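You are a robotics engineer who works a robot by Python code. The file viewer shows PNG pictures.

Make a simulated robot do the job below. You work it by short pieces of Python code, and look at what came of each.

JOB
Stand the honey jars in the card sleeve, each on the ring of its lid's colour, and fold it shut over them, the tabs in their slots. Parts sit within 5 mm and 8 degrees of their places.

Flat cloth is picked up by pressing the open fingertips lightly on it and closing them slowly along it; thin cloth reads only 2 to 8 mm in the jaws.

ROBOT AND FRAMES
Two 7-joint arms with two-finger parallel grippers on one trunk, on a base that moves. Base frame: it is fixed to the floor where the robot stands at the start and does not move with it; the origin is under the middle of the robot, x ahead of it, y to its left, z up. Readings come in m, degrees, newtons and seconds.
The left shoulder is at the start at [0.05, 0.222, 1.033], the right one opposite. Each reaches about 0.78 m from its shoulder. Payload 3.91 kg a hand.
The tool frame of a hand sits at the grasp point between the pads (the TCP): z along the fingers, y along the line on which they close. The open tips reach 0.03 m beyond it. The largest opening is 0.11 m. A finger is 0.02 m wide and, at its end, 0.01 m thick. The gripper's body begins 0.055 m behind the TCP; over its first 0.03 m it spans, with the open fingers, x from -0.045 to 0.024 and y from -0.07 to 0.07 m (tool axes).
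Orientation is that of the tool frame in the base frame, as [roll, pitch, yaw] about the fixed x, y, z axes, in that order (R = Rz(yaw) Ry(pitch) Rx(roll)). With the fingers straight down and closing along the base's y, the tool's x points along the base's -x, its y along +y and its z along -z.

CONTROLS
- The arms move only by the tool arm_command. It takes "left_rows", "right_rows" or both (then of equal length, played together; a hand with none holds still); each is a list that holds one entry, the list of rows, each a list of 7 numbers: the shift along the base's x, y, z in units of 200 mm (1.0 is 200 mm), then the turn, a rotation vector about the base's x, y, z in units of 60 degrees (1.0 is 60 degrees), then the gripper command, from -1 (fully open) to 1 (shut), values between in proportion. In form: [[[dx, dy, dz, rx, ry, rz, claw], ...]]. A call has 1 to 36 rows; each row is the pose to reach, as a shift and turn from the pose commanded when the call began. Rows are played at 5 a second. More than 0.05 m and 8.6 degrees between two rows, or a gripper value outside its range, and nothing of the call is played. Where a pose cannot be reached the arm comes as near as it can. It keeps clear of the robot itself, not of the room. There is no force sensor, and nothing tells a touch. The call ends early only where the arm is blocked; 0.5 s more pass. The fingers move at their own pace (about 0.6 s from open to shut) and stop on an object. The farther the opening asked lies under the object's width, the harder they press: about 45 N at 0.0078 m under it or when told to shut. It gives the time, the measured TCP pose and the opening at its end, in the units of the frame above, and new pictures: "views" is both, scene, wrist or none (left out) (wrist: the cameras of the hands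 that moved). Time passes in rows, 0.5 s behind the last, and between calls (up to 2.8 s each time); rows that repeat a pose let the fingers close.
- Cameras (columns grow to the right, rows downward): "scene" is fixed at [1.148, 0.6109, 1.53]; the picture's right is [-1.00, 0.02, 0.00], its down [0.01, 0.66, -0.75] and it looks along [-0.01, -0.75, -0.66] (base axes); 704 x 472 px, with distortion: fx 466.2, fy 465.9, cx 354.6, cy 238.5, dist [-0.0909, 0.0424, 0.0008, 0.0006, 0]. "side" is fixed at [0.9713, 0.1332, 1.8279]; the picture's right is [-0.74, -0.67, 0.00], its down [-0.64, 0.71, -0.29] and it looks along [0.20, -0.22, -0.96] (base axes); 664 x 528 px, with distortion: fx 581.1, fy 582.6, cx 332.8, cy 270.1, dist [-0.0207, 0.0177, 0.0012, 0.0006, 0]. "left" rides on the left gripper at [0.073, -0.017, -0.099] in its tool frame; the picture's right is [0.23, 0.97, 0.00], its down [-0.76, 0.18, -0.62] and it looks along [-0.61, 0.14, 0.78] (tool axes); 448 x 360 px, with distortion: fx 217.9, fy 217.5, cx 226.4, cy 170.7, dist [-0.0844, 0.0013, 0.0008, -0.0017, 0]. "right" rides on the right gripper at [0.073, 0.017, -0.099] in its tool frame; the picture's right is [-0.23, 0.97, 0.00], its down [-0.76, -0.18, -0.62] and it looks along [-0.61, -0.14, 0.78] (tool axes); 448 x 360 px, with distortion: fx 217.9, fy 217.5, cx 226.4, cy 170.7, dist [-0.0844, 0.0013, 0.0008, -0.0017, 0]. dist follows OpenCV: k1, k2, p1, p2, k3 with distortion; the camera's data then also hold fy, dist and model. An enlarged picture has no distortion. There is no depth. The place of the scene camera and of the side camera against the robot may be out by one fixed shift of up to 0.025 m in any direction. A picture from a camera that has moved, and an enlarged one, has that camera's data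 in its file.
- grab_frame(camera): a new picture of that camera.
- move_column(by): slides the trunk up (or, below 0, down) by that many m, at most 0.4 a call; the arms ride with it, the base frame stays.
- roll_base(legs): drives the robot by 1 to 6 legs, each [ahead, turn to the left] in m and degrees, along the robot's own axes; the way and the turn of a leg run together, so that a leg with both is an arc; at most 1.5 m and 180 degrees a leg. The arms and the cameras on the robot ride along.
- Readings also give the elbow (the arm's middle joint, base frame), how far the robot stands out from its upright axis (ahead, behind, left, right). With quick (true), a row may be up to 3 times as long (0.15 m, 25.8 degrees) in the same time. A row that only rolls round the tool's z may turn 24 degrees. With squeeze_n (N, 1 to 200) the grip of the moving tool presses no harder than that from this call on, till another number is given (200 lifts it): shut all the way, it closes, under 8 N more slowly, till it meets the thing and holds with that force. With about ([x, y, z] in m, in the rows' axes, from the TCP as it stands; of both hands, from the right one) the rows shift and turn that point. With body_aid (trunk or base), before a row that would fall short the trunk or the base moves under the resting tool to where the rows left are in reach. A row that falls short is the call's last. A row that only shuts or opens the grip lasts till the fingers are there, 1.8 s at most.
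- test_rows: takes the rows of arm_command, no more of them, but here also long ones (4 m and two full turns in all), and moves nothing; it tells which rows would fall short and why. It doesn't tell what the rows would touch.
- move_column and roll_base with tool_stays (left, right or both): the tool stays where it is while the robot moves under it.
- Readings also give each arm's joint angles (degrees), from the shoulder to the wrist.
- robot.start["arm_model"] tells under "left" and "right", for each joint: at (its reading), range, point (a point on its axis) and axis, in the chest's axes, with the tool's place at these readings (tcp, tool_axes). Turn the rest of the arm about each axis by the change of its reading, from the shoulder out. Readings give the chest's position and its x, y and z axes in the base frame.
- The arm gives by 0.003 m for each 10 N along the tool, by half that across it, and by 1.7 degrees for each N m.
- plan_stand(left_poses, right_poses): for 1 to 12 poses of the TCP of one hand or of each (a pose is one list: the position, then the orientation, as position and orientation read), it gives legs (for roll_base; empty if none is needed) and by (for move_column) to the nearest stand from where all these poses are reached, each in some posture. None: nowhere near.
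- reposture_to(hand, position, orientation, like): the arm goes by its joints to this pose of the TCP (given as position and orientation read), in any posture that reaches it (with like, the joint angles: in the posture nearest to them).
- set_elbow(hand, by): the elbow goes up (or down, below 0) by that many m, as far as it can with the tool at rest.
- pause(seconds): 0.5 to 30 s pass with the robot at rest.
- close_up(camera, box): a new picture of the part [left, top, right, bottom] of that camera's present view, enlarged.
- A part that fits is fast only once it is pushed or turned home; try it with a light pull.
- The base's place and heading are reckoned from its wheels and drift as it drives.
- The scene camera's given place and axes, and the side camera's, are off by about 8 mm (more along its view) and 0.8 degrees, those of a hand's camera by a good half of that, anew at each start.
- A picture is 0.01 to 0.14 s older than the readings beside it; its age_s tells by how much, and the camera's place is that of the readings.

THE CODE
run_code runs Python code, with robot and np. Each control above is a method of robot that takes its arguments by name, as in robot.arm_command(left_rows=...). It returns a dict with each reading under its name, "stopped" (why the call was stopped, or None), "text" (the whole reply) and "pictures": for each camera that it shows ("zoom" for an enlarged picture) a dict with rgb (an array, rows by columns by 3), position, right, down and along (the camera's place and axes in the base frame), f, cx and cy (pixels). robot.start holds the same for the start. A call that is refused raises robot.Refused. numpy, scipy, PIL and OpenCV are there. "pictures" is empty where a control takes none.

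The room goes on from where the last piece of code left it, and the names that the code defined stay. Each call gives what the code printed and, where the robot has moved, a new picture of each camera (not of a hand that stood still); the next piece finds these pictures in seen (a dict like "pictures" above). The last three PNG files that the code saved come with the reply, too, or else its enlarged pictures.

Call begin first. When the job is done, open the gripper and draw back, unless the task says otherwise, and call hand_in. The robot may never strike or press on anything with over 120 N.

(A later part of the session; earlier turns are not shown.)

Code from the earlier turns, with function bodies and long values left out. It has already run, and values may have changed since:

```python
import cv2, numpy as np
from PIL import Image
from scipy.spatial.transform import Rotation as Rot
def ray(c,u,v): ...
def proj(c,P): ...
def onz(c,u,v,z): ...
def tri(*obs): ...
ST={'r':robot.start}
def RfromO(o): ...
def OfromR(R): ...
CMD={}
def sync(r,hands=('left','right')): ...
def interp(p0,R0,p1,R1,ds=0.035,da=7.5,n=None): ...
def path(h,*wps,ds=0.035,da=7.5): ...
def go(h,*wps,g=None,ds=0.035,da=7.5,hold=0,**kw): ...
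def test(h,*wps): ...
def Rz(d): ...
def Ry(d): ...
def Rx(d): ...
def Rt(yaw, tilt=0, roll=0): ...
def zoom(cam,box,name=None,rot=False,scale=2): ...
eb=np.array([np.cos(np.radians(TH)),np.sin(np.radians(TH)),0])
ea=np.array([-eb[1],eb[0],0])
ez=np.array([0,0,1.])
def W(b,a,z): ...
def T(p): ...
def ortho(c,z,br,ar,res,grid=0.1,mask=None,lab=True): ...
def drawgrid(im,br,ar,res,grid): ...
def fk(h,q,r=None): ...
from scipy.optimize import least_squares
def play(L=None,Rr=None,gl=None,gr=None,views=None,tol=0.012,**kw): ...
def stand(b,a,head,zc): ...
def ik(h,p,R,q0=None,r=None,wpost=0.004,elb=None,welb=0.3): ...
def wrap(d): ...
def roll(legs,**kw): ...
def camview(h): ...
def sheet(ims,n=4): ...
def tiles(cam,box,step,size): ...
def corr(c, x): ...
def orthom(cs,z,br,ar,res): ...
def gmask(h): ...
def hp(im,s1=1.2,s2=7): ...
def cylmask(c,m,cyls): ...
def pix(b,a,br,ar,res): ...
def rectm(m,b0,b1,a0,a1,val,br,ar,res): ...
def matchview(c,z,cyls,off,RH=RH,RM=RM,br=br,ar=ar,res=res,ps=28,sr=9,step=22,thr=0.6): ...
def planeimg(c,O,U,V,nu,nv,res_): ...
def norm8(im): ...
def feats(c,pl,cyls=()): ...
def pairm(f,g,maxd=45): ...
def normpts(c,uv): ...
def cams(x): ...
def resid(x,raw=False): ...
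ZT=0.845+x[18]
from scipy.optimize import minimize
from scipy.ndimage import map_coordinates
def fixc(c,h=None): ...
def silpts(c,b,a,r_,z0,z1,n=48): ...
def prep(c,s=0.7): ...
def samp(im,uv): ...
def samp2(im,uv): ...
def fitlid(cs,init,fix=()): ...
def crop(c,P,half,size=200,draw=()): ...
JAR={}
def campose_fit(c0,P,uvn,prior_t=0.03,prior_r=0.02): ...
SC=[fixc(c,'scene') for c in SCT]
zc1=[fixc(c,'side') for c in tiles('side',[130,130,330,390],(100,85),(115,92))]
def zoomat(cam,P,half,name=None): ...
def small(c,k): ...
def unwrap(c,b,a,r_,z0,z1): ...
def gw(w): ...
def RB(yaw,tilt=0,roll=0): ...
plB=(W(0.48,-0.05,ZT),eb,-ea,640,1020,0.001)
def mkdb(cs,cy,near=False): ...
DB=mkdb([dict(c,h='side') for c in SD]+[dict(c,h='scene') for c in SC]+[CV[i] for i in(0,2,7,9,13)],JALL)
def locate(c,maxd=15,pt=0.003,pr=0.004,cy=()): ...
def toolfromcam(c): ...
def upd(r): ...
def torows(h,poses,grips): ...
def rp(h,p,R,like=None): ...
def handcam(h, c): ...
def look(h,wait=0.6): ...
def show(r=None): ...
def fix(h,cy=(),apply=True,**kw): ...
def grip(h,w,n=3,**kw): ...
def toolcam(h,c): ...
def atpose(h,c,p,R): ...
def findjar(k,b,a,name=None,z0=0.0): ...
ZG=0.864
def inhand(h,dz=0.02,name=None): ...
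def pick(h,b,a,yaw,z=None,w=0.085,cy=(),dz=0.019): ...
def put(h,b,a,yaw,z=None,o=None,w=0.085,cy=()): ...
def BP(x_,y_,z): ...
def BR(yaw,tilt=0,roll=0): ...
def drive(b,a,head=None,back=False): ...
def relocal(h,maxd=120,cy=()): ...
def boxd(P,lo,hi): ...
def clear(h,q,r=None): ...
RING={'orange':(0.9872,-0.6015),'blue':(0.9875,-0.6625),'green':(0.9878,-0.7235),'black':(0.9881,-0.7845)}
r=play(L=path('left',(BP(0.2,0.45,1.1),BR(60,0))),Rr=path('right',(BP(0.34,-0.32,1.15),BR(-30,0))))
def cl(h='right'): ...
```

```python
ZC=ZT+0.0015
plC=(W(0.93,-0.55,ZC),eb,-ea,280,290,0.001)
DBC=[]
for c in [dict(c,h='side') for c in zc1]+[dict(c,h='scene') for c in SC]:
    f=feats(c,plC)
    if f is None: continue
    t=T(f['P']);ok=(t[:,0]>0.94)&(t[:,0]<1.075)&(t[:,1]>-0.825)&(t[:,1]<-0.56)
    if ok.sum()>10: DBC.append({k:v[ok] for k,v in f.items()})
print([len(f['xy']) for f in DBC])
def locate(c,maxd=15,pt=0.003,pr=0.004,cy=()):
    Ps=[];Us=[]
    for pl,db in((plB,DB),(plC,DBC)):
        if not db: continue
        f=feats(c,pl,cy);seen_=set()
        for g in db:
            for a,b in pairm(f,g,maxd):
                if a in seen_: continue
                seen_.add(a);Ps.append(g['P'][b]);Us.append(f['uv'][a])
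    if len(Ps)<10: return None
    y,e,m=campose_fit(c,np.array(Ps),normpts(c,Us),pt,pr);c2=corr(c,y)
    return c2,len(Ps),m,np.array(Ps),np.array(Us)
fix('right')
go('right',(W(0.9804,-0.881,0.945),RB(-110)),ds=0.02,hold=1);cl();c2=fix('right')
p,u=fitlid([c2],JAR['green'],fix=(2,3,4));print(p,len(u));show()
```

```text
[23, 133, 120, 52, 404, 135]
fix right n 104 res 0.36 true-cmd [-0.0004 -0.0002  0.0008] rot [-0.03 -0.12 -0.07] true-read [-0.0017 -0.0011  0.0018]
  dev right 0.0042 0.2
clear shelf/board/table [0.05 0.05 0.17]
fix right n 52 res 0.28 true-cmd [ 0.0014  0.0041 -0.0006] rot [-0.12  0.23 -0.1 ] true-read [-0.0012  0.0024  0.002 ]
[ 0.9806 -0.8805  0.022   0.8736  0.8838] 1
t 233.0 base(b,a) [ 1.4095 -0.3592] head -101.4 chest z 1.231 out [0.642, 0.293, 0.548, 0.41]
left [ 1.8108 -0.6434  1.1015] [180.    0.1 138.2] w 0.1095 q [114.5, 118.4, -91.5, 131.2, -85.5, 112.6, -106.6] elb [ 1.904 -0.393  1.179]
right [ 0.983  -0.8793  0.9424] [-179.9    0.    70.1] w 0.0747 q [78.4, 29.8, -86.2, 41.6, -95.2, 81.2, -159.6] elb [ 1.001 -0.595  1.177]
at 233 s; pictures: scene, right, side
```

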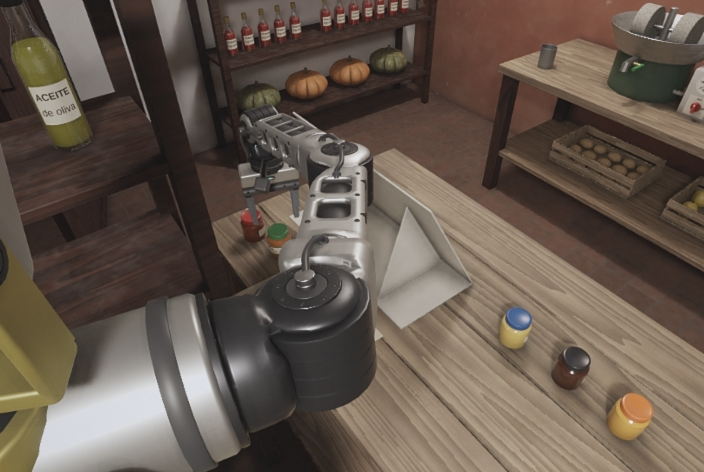

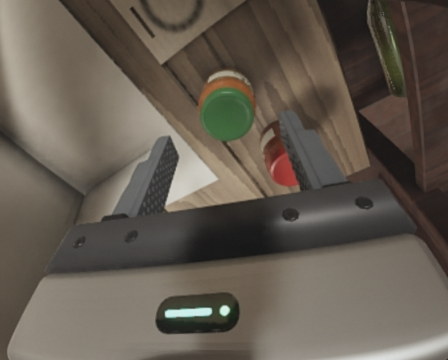

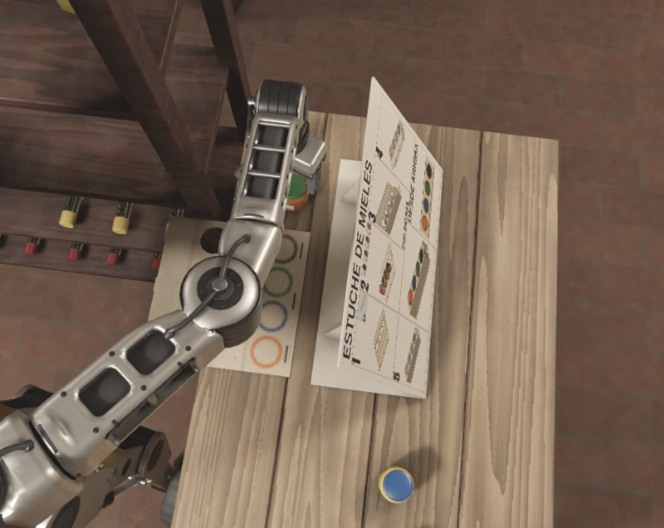

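```python
go('right',(W(0.9805,-0.8808,0.93),RB(-110)),ds=0.015,hold=1);fix('right')
go('right',(W(0.9805,-0.8808,ZG),RB(-110)),ds=0.012,hold=2);cl()
fix('right',apply=False)
r=grip('right',0,n=6);assert 0.046<r['right_gripper_width']<0.054
r=go('right',(W(0.9805,-0.8808,ZG+0.02),None),ds=0.005,hold=2);print(r['right_gripper_width'])
o=inhand('right',0.019,'a.png')
r=go('right',(W(0.988,-0.7235,ZG+0.02),RB(-130)),ds=0.012,hold=1);cl();print(r['right_gripper_width']);show()
```

```text
dev right 0.003 0.2
fix right n 45 res 0.36 true-cmd [-0.0004 -0.0006  0.0009] rot [ 0.05  0.19 -0.11] true-read [-0.0015  0.002   0.0017]
  dev right 0.0039 0.6
clear shelf/board/table [0.052 0.043 0.088]
fix right n 16 res 0.45 true-cmd [-0.0015  0.0011 -0.0009] rot [-0.13 -0.31  0.19] true-read [-0.0027  0.0034  0.0019]
  dev right 0.0038 0.5
width 0.0505
  dev right 0.0041 0.4
0.0505
jar in tool x,y [-0.0012  0.0003] free fit [-0.0005  0.0006  0.022   0.0118  0.0204] 1
  dev right 0.0037 0.9
clear shelf/board/table [0.096 0.033 0.109]
0.0505
t 242.7 base(b,a) [ 1.4095 -0.3592] head -101.4 chest z 1.231 out [0.491, 0.293, 0.548, 0.532]
left [ 1.8106 -0.6434  1.1015] [180.    0.1 138.2] w 0.1095 q [114.5, 118.4, -91.5, 131.2, -85.5, 112.6, -106.6] elb [ 1.904 -0.393  1.179]
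right [ 0.988  -0.7272  0.8837] [179.3   0.1  50.6] w 0.0505 q [66.8, 60.2, -88.3, 90.8, -102.0, 71.3, -119.7] elb [ 0.908 -0.463  1.167]
at 243 s; pictures: scene, right, side, a.png
```

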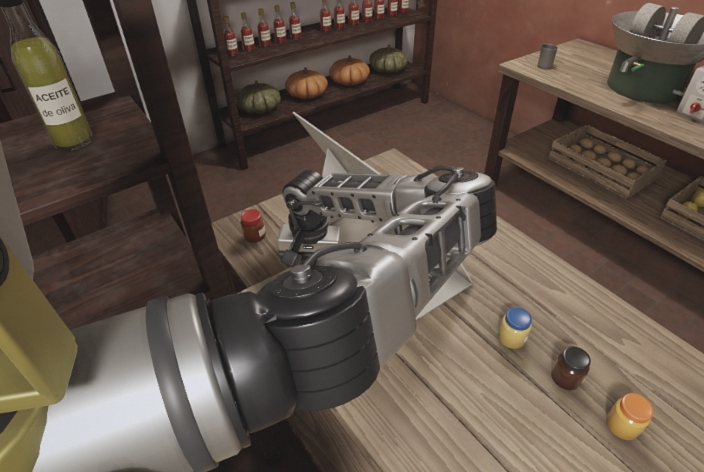

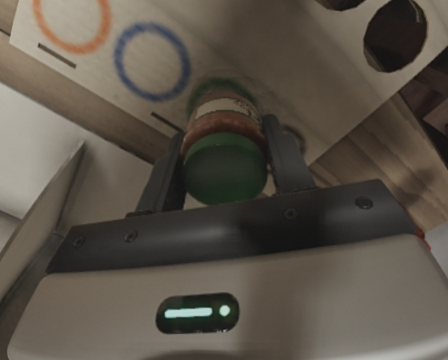

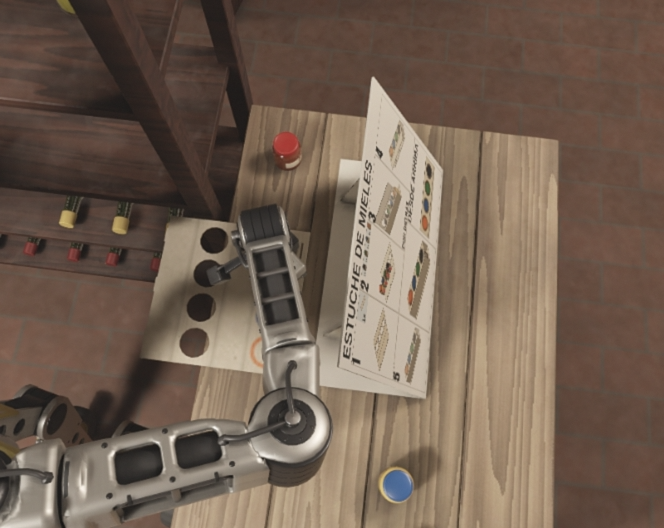

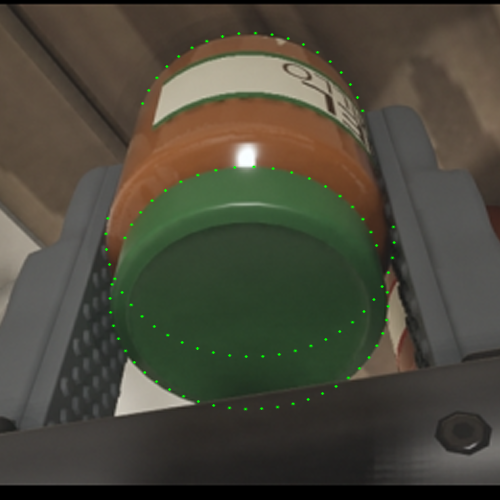

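```python
r=go('right',(W(0.988,-0.7235,ZG+0.02),RB(-210)),(W(0.988,-0.7235,ZG+0.012),RB(-290)),da=6,hold=2);cl();print(r['right_gripper_width'])
def circ(b,a,r_,z,n=40):
    t=np.linspace(0,2*np.pi,n,endpoint=False);return np.array([W(b+r_*np.cos(u),a+r_*np.sin(u),z) for u in t])
def overlay(c,Ps,name=None,k=2,col=(0,255,0)):
    im=cv2.resize(c['rgb'],None,fx=k,fy=k,interpolation=cv2.INTER_CUBIC)
    P=np.vstack(Ps);Q=P-c['position'];dep=Q@c['along'];P=P[(dep>0)&(np.hypot(Q@c['right'],Q@c['down'])<1.6*dep)]
    for u in (proj(c,P)+0.5)*k-0.5: cv2.circle(im,(int(round(u[0]*16)),int(round(u[1]*16))),14,col,-1,cv2.LINE_AA,4)
    if name: Image.fromarray(im).save(name)
    return im
SLOT=[np.array([W(0.9538+db+0.0004*i,a0+da,ZC) for db in(-0.0017,0.0017) for da in np.linspace(-0.0145,0.0145,5)]) for i,a0 in enumerate((-0.6015,-0.693,-0.7845))]
RINGP=[circ(b,a,0.027,ZC) for b,a in RING.values()]
c2=fix('right');o=inhand('right',0.019,'b.png');overlay(c2,RINGP+SLOT,'a.png');show()
```

```text
dev right 0.0041 0.6
clear shelf/board/table [0.085 0.028 0.1  ]
0.0505
fix right n 15 res 0.25 true-cmd [-0.0021 -0.0056  0.    ] rot [0.21 0.37 0.46] true-read [-0.0027 -0.003   0.0032]
jar in tool x,y [-0.0011  0.0002] free fit [-0.0005  0.0006  0.022   0.0118  0.0206] 1
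t 249.4 base(b,a) [ 1.4095 -0.3592] head -101.4 chest z 1.231 out [0.542, 0.293, 0.548, 0.53]
left [ 1.8106 -0.6435  1.1015] [180.    0.1 138.2] w 0.1095 q [114.5, 118.4, -91.5, 131.2, -85.4, 112.7, -106.5] elb [ 1.904 -0.398  1.177]
right [ 0.9885 -0.7261  0.8728] [ 179.6    0.  -109.5] w 0.0505 q [60.8, 58.8, -81.4, 89.6, -105.3, 73.9, 40.0] elb [ 0.912 -0.462  1.15 ]
at 249 s; pictures: scene, right, side, b.png, a.png
```

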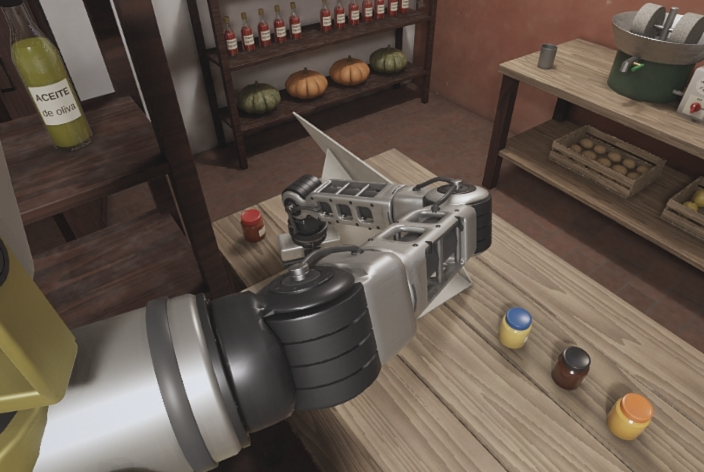

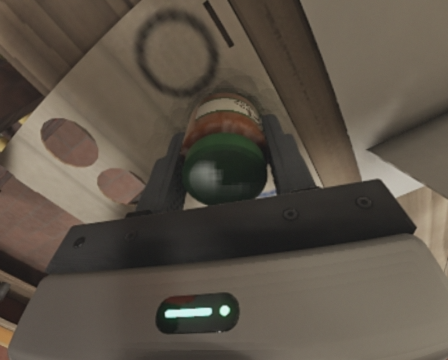

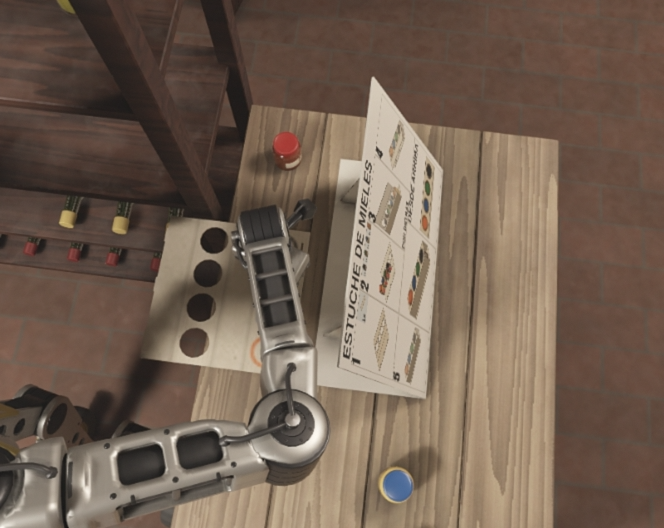

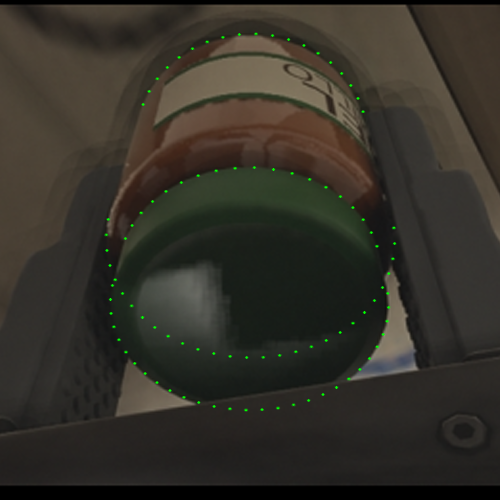

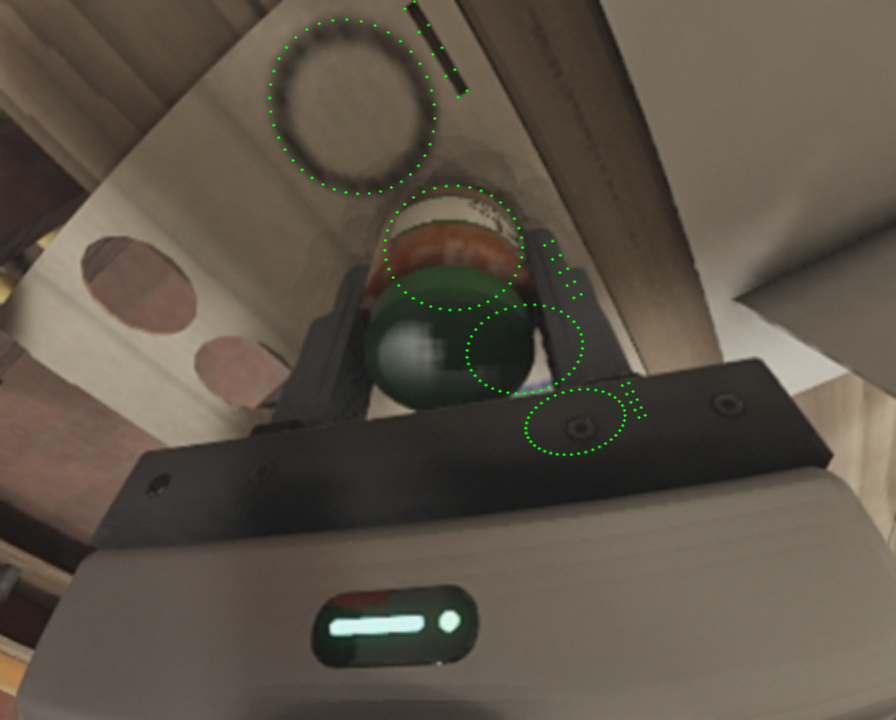

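```python
CMD['right']=toolfromcam(c2)
def fix(h,cy=(),apply=True,nmin=12,**kw):
    c=look(h);o=locate(c,cy=cy,**kw)
    if o is None: print('no fix');return c
    c2=o[0];p,R=toolfromcam(c2);dr=np.degrees(Rot.from_matrix(R@CMD[h][1].T).as_rotvec())
    print('fix',h,'n',o[1],'res',round(o[2],2),'true-cmd',T(p-CMD[h][0]),'rot',T(dr).round(2),'true-read',T(p-ST['r'][h+'_position']))
    if apply and o[1]>=nmin and np.linalg.norm(p-CMD[h][0])<0.012: CMD[h]=(p,R)
    return c2
off=RB(70)@np.array([-0.0005,0.0005,0])*[1,1,0]
tg=W(*RING['green'],0)-off
go('right',(tg+ez*(ZG+0.008),RB(70)),hold=2);c2=fix('right');overlay(c2,RINGP+SLOT,'a.png')
go('right',(tg+ez*0.865,RB(70)),ds=0.003,hold=2);c2=fix('right',apply=False);print(T(toolfromcam(c2)[0]));overlay(c2,RINGP+SLOT,'b.png')
```

```text
dev right 0.004 0.2
no fix
  dev right 0.0039 0.2
no fix
[ 0.9876 -0.7209  0.8641]
at 252 s; pictures: scene, right, side, a.png, b.png
```

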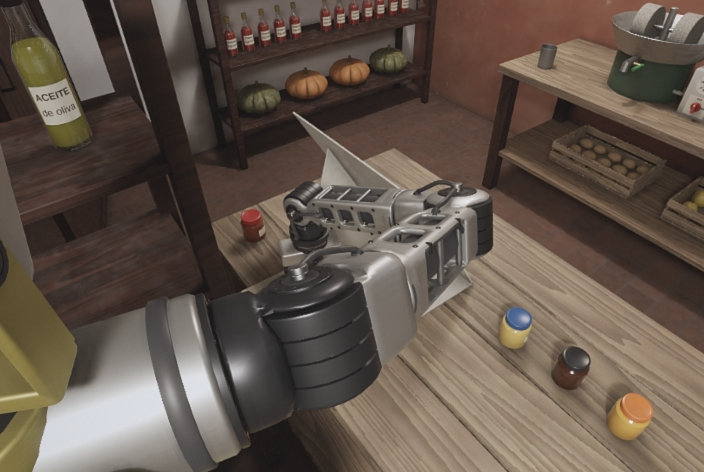

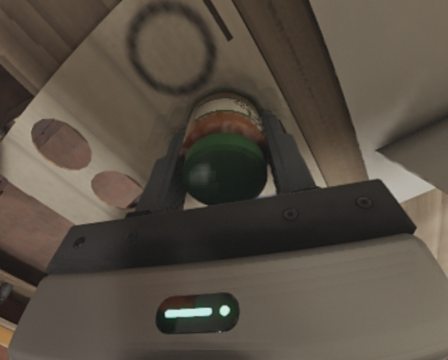

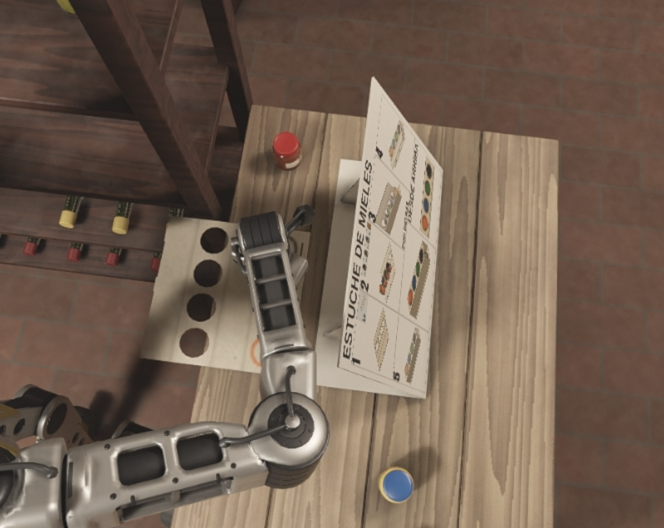

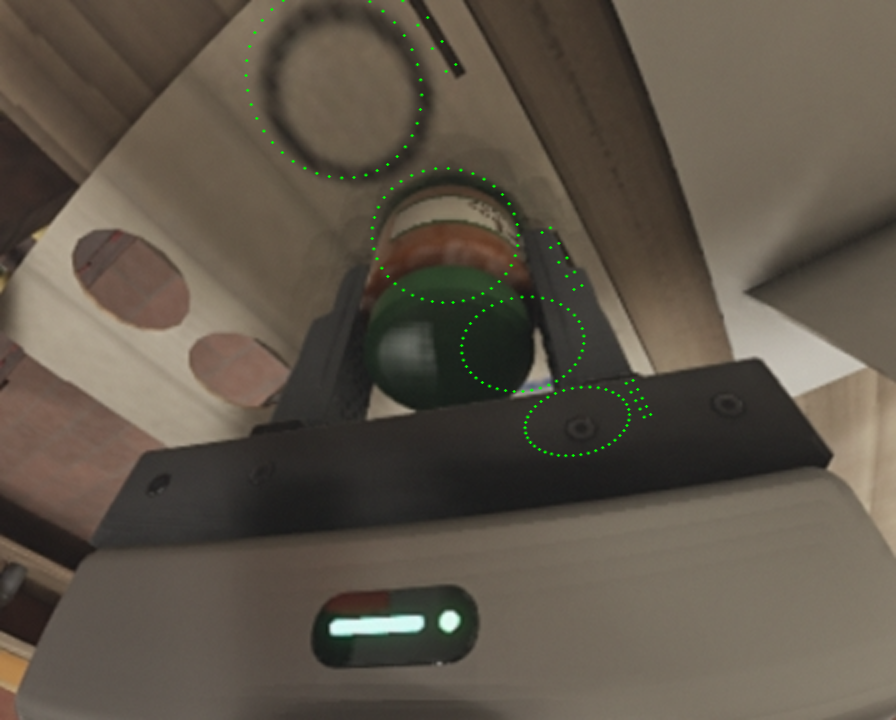

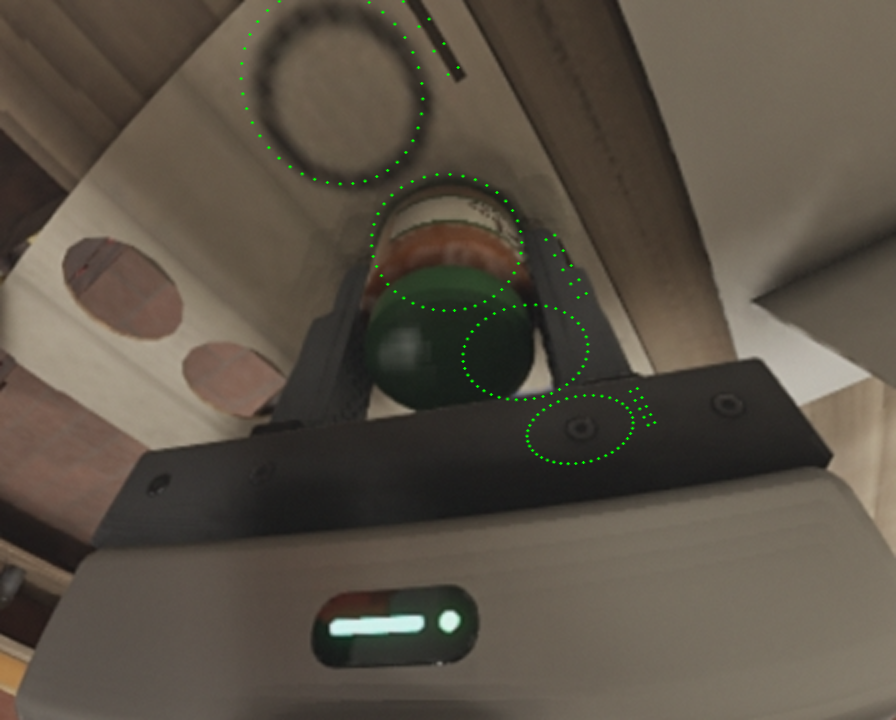

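```python
brD,arD=(0.90,1.10),(-0.86,-0.50)
REFC=orthom(zc1,ZC,brD,arD,0.001)
def hp2(im,m,s1,s2=8):
    g=np.log(cv2.cvtColor(im,cv2.COLOR_RGB2GRAY).astype('f4')+6);m=m.astype('f4')
    f=lambda s:cv2.GaussianBlur(g*m,(0,0),s)/np.maximum(cv2.GaussianBlur(m,(0,0),s),1e-3)
    return (f(s1)-f(s2)).astype('f8')
MC=np.zeros(REFC.shape[:2],'u1');rectm(MC,0.912,1.072,-0.85,-0.51,1,brD,arD,0.001)
def dlocate(c,cy=(),pt=0.003,pr=0.004,held=True,ref=None):
    REFx,Mx,brx,arx,zx=ref or (REFC,MC,brD,arD,ZC)
    m=cylmask(c,gmask(c['h']),cy)
    if held: cv2.fillPoly(m,[np.array([(135,220),(175,110),(200,82),(255,82),(280,110),(325,200)])],0)
    else: cv2.fillPoly(m,[np.array([(110,220),(150,105),(190,105),(185,210),(270,200),(265,105),(310,105),(350,200)])],0)
    c1=c
    for s1 in(3.0,1.8,1.0):
        im=ortho(c1,zx,brx,arx,0.001,0);mm=((ortho(dict(c1,rgb=m),zx,brx,arx,0.001,0)>200)&(Mx>0)).astype('u1')
        Hw=hp2(im,mm,s1);Hr=hp2(REFx,mm,s1);me=cv2.erode(mm,np.ones((5,5)))>0
        g=np.hypot(*np.gradient(Hr));ys,xs=np.where(me&(g>np.percentile(g[me],55)))
        k=np.random.RandomState(0).permutation(len(ys))[:4000];ys,xs=ys[k],xs[k]
        P=(brx[0]+xs*0.001)[:,None]*eb+(arx[1]-ys*0.001)[:,None]*ea+zx*ez;R1=np.stack([c1['right'],c1['down'],c1['along']],1)
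        def f(y):
            cc=corr(c,y[:6]);R2=np.stack([cc['right'],cc['down'],cc['along']],1);D=(P-cc['position'])@R2@R1.T
            Q=T(c1['position']+D*((zx-c1['position'][2])/D[:,2])[:,None])
            v=map_coordinates(Hw,[(arx[1]-Q[:,1])/0.001,(Q[:,0]-brx[0])/0.001],order=1,mode='nearest')
            e=(v-(1+y[6])*Hr[ys,xs])/0.04;e=e/(1+e**2)**0.25*0.25
            return np.r_[e,y[:3]/pt,y[3:6]/pr,y[6]/0.3]
        y=np.zeros(7) if s1==3.0 else y
        s=least_squares(f,y,x_scale=[.002]*6+[0.2],diff_step=None,max_nfev=30);y=s.x;c1=corr(c,y[:6])
    v=f(y)[:-7];cov=np.linalg.inv(s.jac.T@s.jac)
    cc=np.corrcoef(map_coordinates(hp2(ortho(c1,zx,brx,arx,0.001,0),mm,1.0),[ys,xs],order=1),Hr[ys,xs])[0,1]
    return c1,len(ys),cc,np.sqrt(np.diag(cov))[:3]
def dfix(h,cy=(),apply=True,held=True,name=None,ref=None):
    c=look(h);c2,n,cc,sd3=dlocate(c,cy,held=held,ref=ref);p,R=toolfromcam(c2);dr=np.degrees(Rot.from_matrix(R@CMD[h][1].T).as_rotvec())
    print('dfix',h,n,'corr',round(cc,2),'tcp',T(p),'true-cmd',T(p-CMD[h][0]),'rot',T(dr).round(2),'true-read',T(p-ST['r'][h+'_position']))
    if apply and cc>0.7: CMD[h]=(p,R)
    if name: overlay(c2,RINGP+SLOT,name)
    return c2
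c2=dfix('right',apply=False,name='a.png');print('target',T(tg))
```

```text
dfix right 4000 corr 0.95 tcp [ 0.988  -0.7243  0.8655] true-cmd [-0.0001 -0.0002  0.0005] rot [-0.24 -0.2  -0.22] true-read [-0.0027 -0.0026  0.0022]
target [ 0.9881 -0.7241  0.    ]
at 253 s; pictures: scene, side, a.png
```

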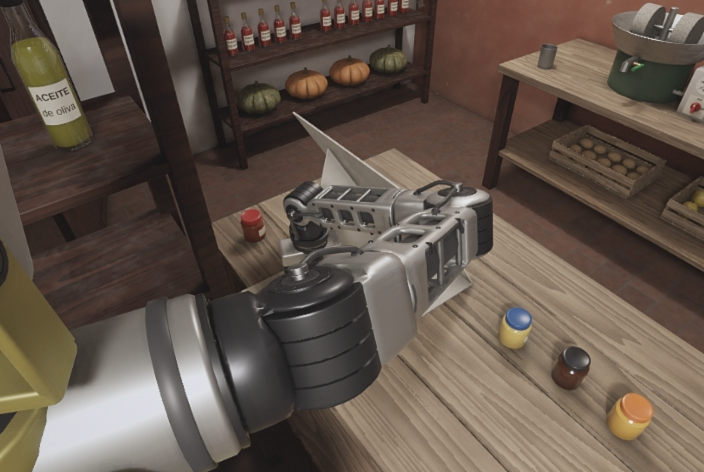

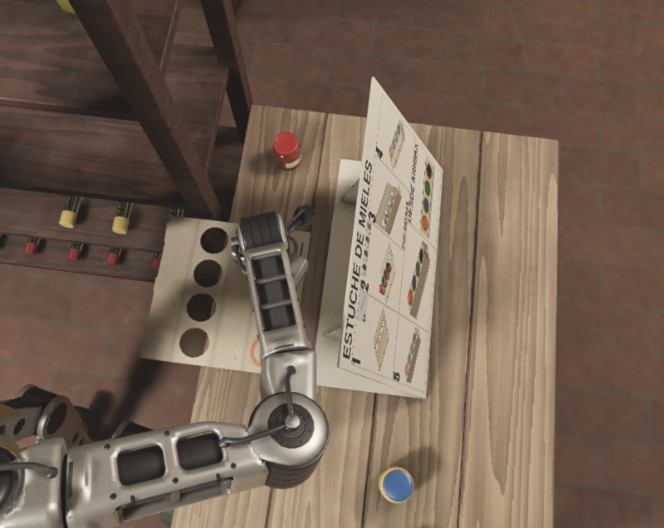

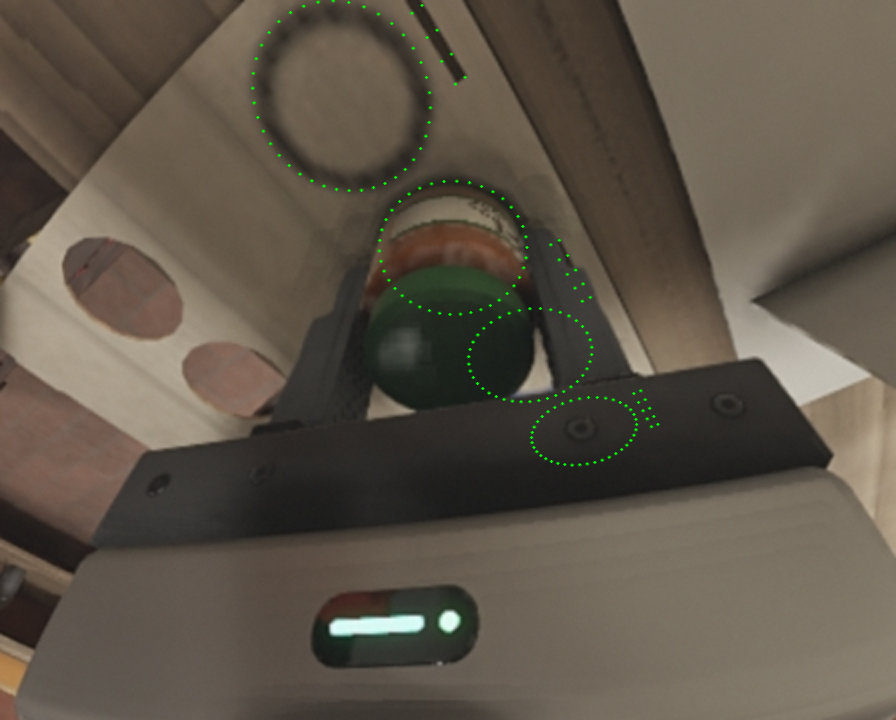

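```python
go('right',(tg+ez*0.8645,None),hold=1)
grip('right',0.075,n=3)
go('right',(tg+ez*0.95,None),ds=0.02,hold=1);cl()
c2=dfix('right',cy=[(*RING['green'],0.03,ZC,ZC+0.062)],held=False)
p,u=fitlid([c2],[*RING['green'],0.022,0.8755,0.8856],fix=(2,3,4));print(p,RING['green'])
print(test('right',(W(1.0,-0.62,0.97),RB(80)),(W(0.98,-0.45,0.97),RB(90)),(W(0.746,-0.306,0.95),RB(90)),(W(0.746,-0.306,0.864),RB(90))))
go('right',(W(1.0,-0.62,0.98),RB(80)),ds=0.025);cl();show()
```

```text
dev right 0.0037 0.2
  dev right 0.0042 0.2
width 0.0754
  dev right 0.0055 0.2
clear shelf/board/table [0.089 0.051 0.175]
dfix right 4000 corr 0.95 tcp [ 0.9877 -0.7233  0.9484] true-cmd [-0.0004  0.0009 -0.0016] rot [-0.03 -0.01 -0.14] true-read [-0.0043 -0.0026 -0.0002]
[ 0.988  -0.7246  0.022   0.8755  0.8856] (0.9878, -0.7235)
every row is in reach
  dev right 0.004 0.2
clear shelf/board/table [0.175 0.061 0.208]
t 258.0 base(b,a) [ 1.4095 -0.3592] head -101.4 chest z 1.231 out [0.435, 0.293, 0.548, 0.579]
left [ 1.8108 -0.6435  1.1014] [180.    0.1 138.2] w 0.1095 q [114.5, 118.4, -91.5, 131.2, -85.4, 112.7, -106.5] elb [ 1.904 -0.398  1.177]
right [ 1.0028 -0.6171  0.9798] [-180.    -0.2 -100.1] w 0.0754 q [64.1, 83.0, -75.2, 122.7, -98.7, 82.3, 38.6] elb [ 0.883 -0.357  1.211]
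at 258 s; pictures: scene, right, side
```

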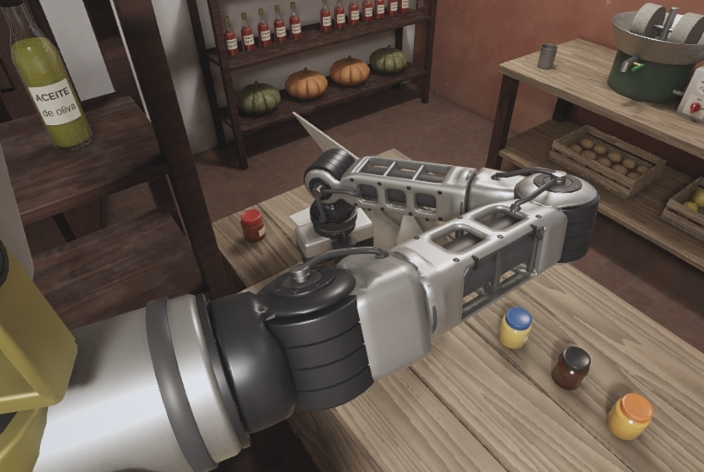

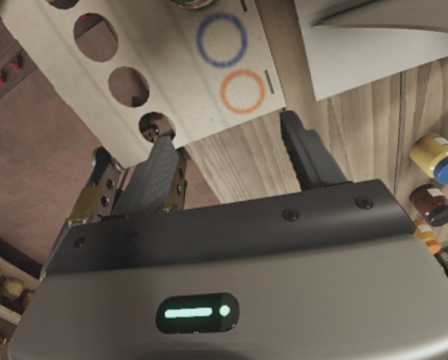

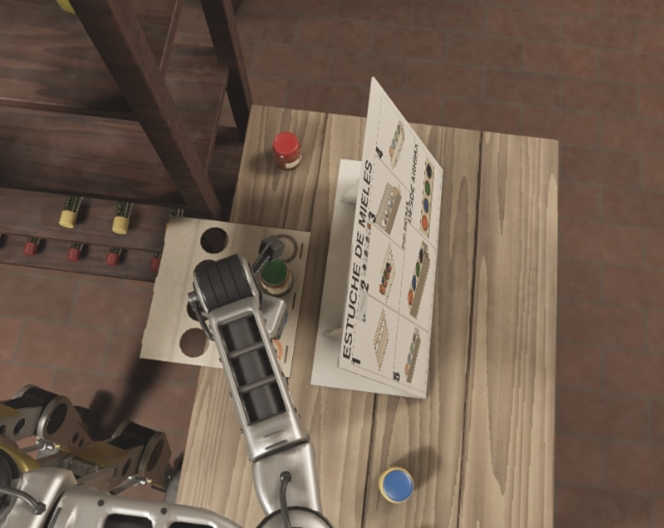

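```python
go('right',(W(0.98,-0.52,0.98),RB(85)),(W(0.92,-0.43,0.98),RB(90)),ds=0.02);cl();show()
go('right',(W(0.80,-0.33,0.97),RB(90)),(W(0.746,-0.306,0.95),RB(90)),ds=0.02,hold=1);cl()
c2=fix('right');show()
for k in('black','blue','orange'):
    p,u=fitlid([c2],JAR[k],fix=(2,3,4));print(k,p,len(u))
pg,_=findjar('green',*RING['green'],'a.png',z0=0.0015)
```

```text
dev right 0.0039 0.5
clear shelf/board/table [0.362 0.038 0.206]
t 260.8 base(b,a) [ 1.4095 -0.3592] head -101.4 chest z 1.231 out [0.293, 0.293, 0.548, 0.532]
left [ 1.8107 -0.6433  1.1014] [180.    0.1 138.2] w 0.1095 q [114.0, 118.4, -91.2, 131.2, -85.3, 112.4, -106.6] elb [ 1.906 -0.394  1.178]
right [ 0.9231 -0.4277  0.9805] [179.9  -0.4 -90.3] w 0.0754 q [62.7, 126.1, -90.7, 132.2, -93.6, 62.0, -4.4] elb [ 0.958 -0.175  1.303]
  dev right 0.0038 0.5
clear shelf/board/table [0.406 0.177 0.175]
fix right n 311 res 0.25 true-cmd [ 0.0044 -0.0062  0.0007] rot [-0.32 -0.09 -0.21] true-read [ 0.0009 -0.0073  0.0025]
t 264.1 base(b,a) [ 1.4095 -0.3592] head -101.4 chest z 1.231 out [0.293, 0.293, 0.548, 0.718]
left [ 1.8107 -0.6433  1.1014] [180.    0.1 138.2] w 0.1095 q [114.0, 118.5, -91.3, 131.2, -85.4, 112.3, -106.6] elb [ 1.905 -0.392  1.182]
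right [ 0.7496 -0.3049  0.9482] [179.9  -0.4 -90.3] w 0.0754 q [70.6, 125.2, -104.8, 88.7, -76.2, 59.8, -53.0] elb [ 0.962 -0.166  1.282]
black [ 0.7474 -0.3085  0.022   0.874   0.884 ] 1
blue [ 0.7544 -0.4218  0.022   0.874   0.884 ] 0
orange [ 0.7505 -0.198   0.022   0.874   0.884 ] 0
green [ 0.9876 -0.7241  0.022   0.879   0.8877]
at 264 s; pictures: scene, right, side, a.png
```

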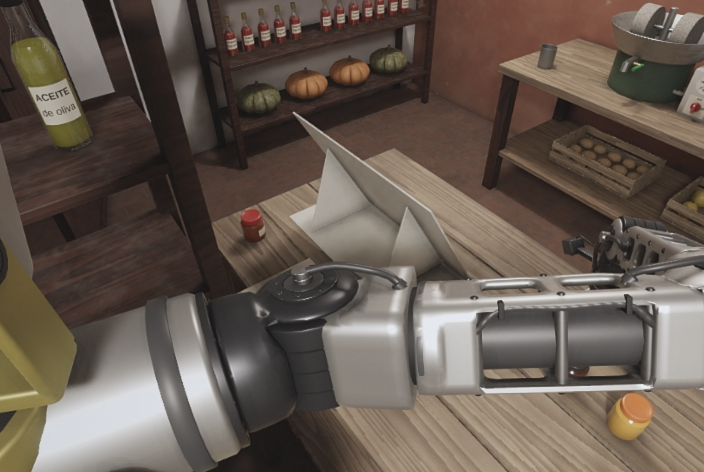

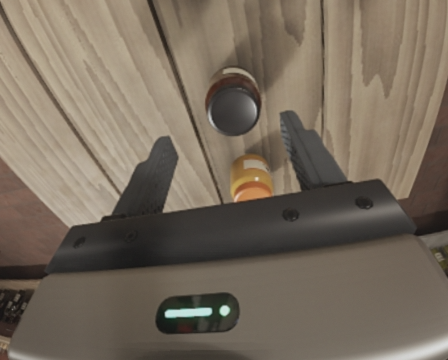

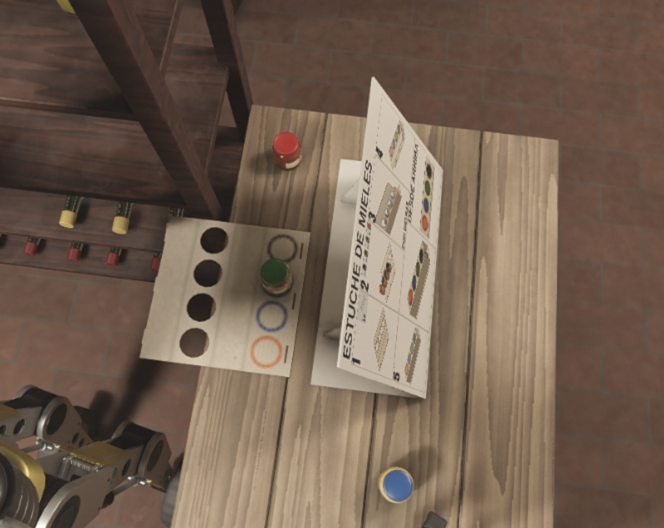

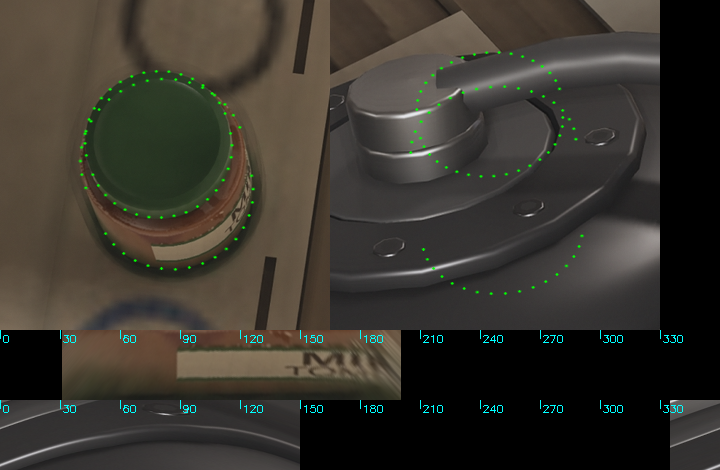

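```python
def jarpts(c,b,a,zt):
    u1,n1,near1=silpts(c,b,a,0.022,zt-0.0102,zt,n=60);u2,n2,near2=silpts(c,b,a,0.0255,zt-0.0575,zt-0.017,n=60)
    return np.vstack([u1,u2[near2]]),np.vstack([n1,n2[near2]])
def fitjar(cs,init,freez=False):
    p=np.array(init,float);nf=3 if freez else 2
    for s_ in(2.0,0.8):
        def f(y):
            q=p.copy();q[:nf]+=y*0.001;tot=0
            for c in cs:
                uv,nr=jarpts(c,*q);im=prep(c,s_);g=np.linalg.norm(samp2(im,uv+nr*s_)-samp2(im,uv-nr*s_),axis=1);tot+=np.sqrt(np.minimum(g,3.0)).mean()
            return -tot
        o=minimize(f,np.zeros(nf),method='Nelder-Mead',options=dict(initial_simplex=np.vstack([np.zeros(nf),1.5*np.eye(nf)]),xatol=0.03,fatol=1e-4));p[:nf]+=o.x*0.001
    return p
def inhand(h,dz=0.0205,name=None):
    z=zoom(h,[140,75,320,225]);z=small(z,0.8);d=atpose(h,z,W(0,0,0),RB(0));d['h']='z'
    p=fitjar([d],[0,0,dz]);p2=fitjar([d],p,True)
    if name: Image.fromarray(crop(d,W(p[0],p[1],0),0.04,500,[jarpts(d,*p2)[0]])).save(name)
    o=RB(0).T@W(p2[0],p2[1],p2[2]);print('jar in tool (fixed z)',(RB(0).T@W(p[0],p[1],0))[:2],'free',o);return o
def zoomhand(h,c2,c0box):
    # enlarged picture carrying the located pose c2
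    z=zoom(h,c0box);z['h']='z'
    for k in('position','right','down','along'): z[k]=c2[k]
    return z
def seejar(h,c2,b,a,zt,name=None):
    uv=proj(c2,W(b,a,zt-0.02))[0];box=[max(0,uv[0]-60),max(0,uv[1]-48),min(448,uv[0]+60),uv[1]+48]
    z=small(zoomhand(h,c2,box),0.6);p=fitjar([z],[b,a,zt])
    if name: Image.fromarray(crop(z,W(p[0],p[1],zt-0.02),0.045,450,[jarpts(z,*p)[0]])).save(name)
    return p
p=seejar('right',c2,0.7465,-0.3075,0.8842,'a.png');print(p)
go('right',(W(p[0],p[1],0.92),RB(90)),ds=0.015,hold=1);fix('right')
go('right',(W(p[0],p[1],ZG),RB(90)),ds=0.012,hold=2);fix('right',apply=False)
r=grip('right',0,n=6);assert 0.046<r['right_gripper_width']<0.054
r=go('right',(W(p[0],p[1],ZG+0.02),None),ds=0.005,hold=2);print(r['right_gripper_width'])
o=inhand('right',name='b.png')
```

```text
[ 0.7437 -0.3087  0.8842]
  dev right 0.007 0.5
fix right n 208 res 0.21 true-cmd [ 0.0009 -0.0006  0.0005] rot [0.37 0.05 0.26] true-read [ 0.0028 -0.0066  0.0028]
  dev right 0.0092 0.4
fix right n 77 res 0.22 true-cmd [0.0007 0.001  0.0014] rot [-0.04  0.28  0.23] true-read [ 0.002  -0.0078  0.0038]
  dev right 0.0091 0.1
width 0.0507
  dev right 0.0095 0.2
0.0507
jar in tool (fixed z) [-0.001   0.0002] free [-0.0029 -0.0002 -0.0149]
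at 271 s; pictures: scene, right, side, a.png, b.png
```

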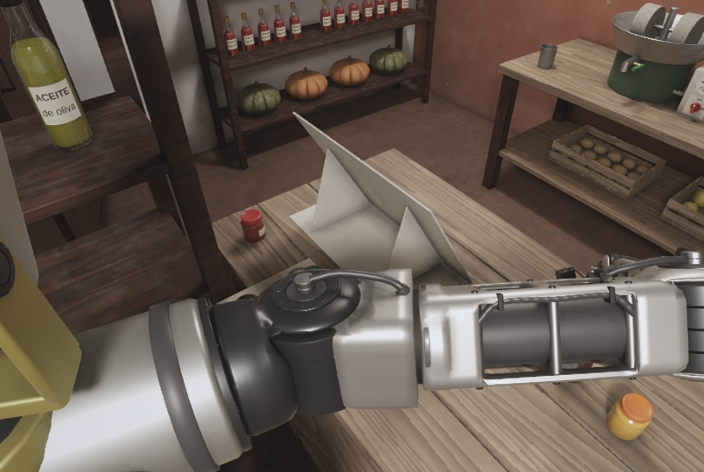

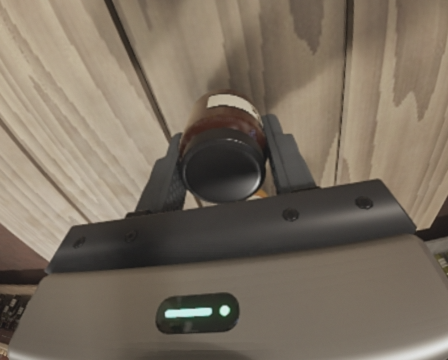

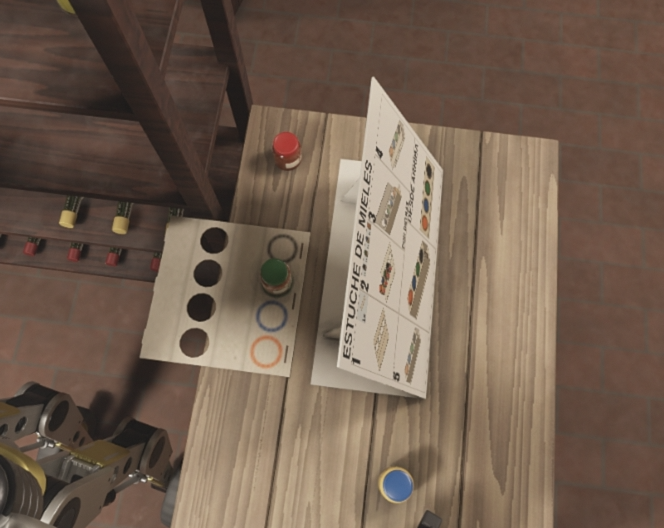

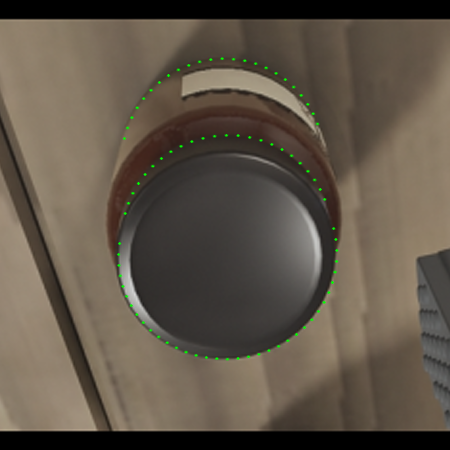

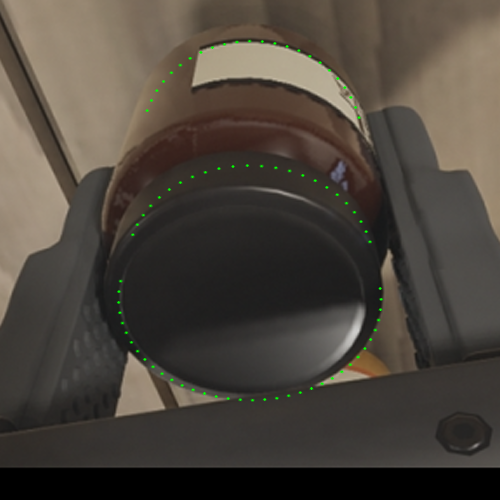

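```python
z=small(zoom('right',[140,75,320,225]),0.8);d=atpose('right',z,W(0,0,0),RB(0));d['h']='z'
ims=[]
for bx in(-0.001,-0.002,-0.003):
    ims.append(crop(d,W(0,0,0),0.04,500,[jarpts(d,bx,0,0.0188)[0]]))
print(fitjar([d],[-0.002,0,0.0188]))
Image.fromarray(np.hstack(ims)).save('a.png')
r=go('right',(W(0.82,-0.35,0.89),RB(90)),(W(0.94,-0.46,0.91),RB(90)),(W(1.0,-0.54,0.94),RB(90)),ds=0.015,tol=0.016);cl();print(r['right_gripper_width']);show()
```

```text
[-0.0018 -0.0002  0.0188]
  dev right 0.009 0.2
clear shelf/board/table [0.234 0.072 0.167]
0.0507
t 276.1 base(b,a) [ 1.4095 -0.3592] head -101.4 chest z 1.225 out [0.352, 0.293, 0.549, 0.582]
left [ 1.8107 -0.6436  1.1015] [180.    0.1 138.2] w 0.1095 q [114.2, 117.9, -90.1, 130.9, -84.4, 113.5, -106.2] elb [ 1.905 -0.397  1.174]
right [ 0.9972 -0.5314  0.9397] [179.9   0.1 -90.1] w 0.0507 q [69.2, 98.5, -94.2, 133.9, -105.6, 70.3, 26.7] elb [ 0.895 -0.281  1.234]
at 276 s; pictures: scene, right, side, a.png
```

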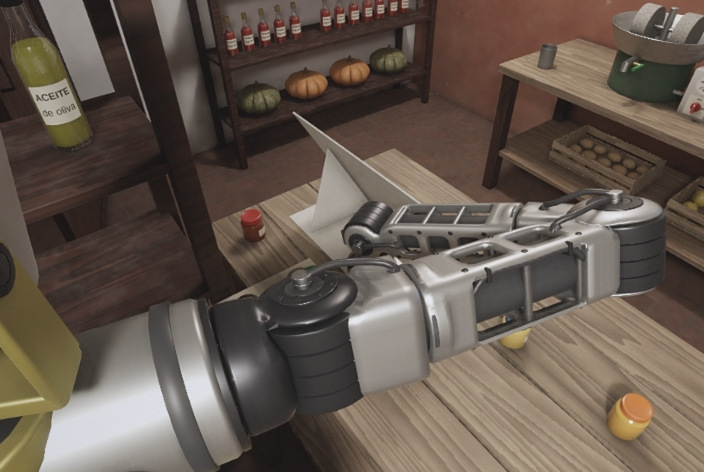

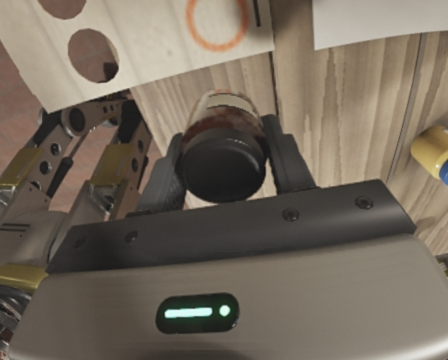

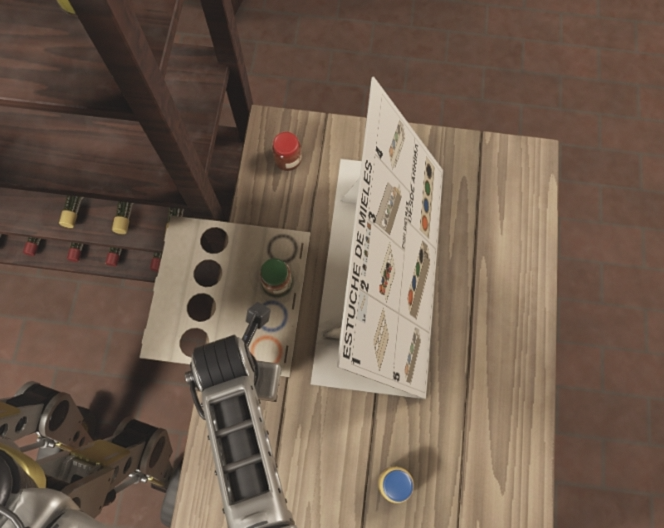

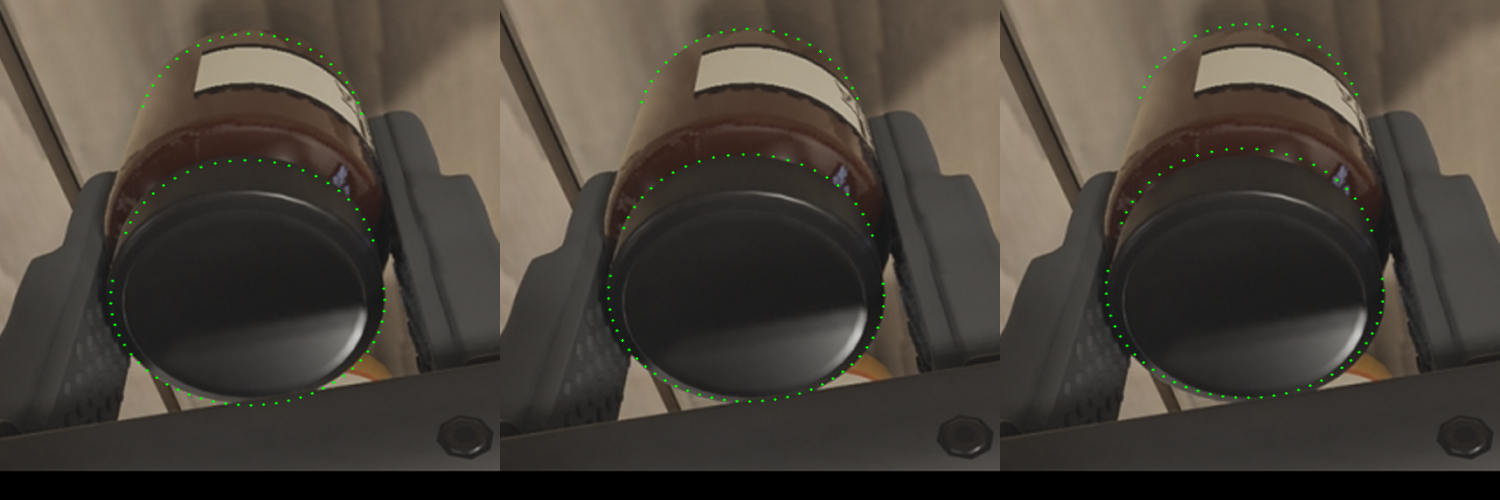

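```python
PLACED=['green']
def cyl(): return [(*RING[k],0.029,ZC,ZC+0.062) for k in PLACED]
def place(k,o,dz,yaw=90,over=0.955):
    tg=W(*RING[k],0)-RB(yaw)@np.array([o[0],o[1],0])*[1,1,0];zp=ZC+0.0598-dz
    go('right',(tg+ez*over,RB(yaw)),ds=0.015,hold=2,tol=0.016);cl();dfix('right',cy=cyl())
    go('right',(tg+ez*0.935,RB(yaw)),ds=0.012,hold=2,tol=0.016);dfix('right',cy=cyl())
    go('right',(tg+ez*(zp+0.006),RB(yaw)),ds=0.008,hold=2,tol=0.016);cl();dfix('right',cy=cyl())
    go('right',(tg+ez*(zp+0.004),RB(yaw)),hold=2,tol=0.016);dfix('right',cy=cyl(),name='a.png')
    print('target',T(tg),zp);return tg,zp
go('right',(W(0.99,-0.62,0.955),RB(90)),ds=0.015,tol=0.016);fix('right',cy=cyl());cl()
tg,zp=place('black',(0.0018,-0.0002),0.0188)
```

```text
dev right 0.008 0.1
fix right n 36 res 0.18 true-cmd [-0.0038  0.0046 -0.0006] rot [-0.03  0.23 -0.34] true-read [-0.0013 -0.0032  0.0011]
clear shelf/board/table [0.176 0.057 0.181]
  dev right 0.0059 0.6
clear shelf/board/table [0.056 0.058 0.181]
dfix right 4000 corr 0.93 tcp [ 0.9881 -0.7801  0.9542] true-cmd [ 0.0002  0.0026 -0.0008] rot [-0.14 -0.35  0.23] true-read [-0.0023 -0.0019  0.0013]
  dev right 0.0047 0.5
dfix right 4000 corr 0.94 tcp [ 0.9877 -0.7821  0.9344] true-cmd [-0.0002  0.0006 -0.0006] rot [ 0.12 -0.03  0.38] true-read [-0.0037 -0.0024 -0.0011]
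clear shelf/board/table [0.055 0.042 0.1  ]
dfix right 3442 corr 0.93 tcp [ 0.9876 -0.7832  0.8741] true-cmd [-0.0003 -0.0005  0.0012] rot [-0.16  0.18 -0.19] true-read [-0.002  -0.0029  0.0021]
  dev right 0.0045 0.3
dfix right 3402 corr 0.93 tcp [ 0.9879 -0.7827  0.8705] true-cmd [-0.     -0.     -0.0004] rot [ 0.29 -0.14 -0.24] true-read [-0.0026 -0.0031  0.0013]
target [ 0.9879 -0.7827  0.    ] 0.8669332621743134
at 288 s; pictures: scene, right, side, a.png
```

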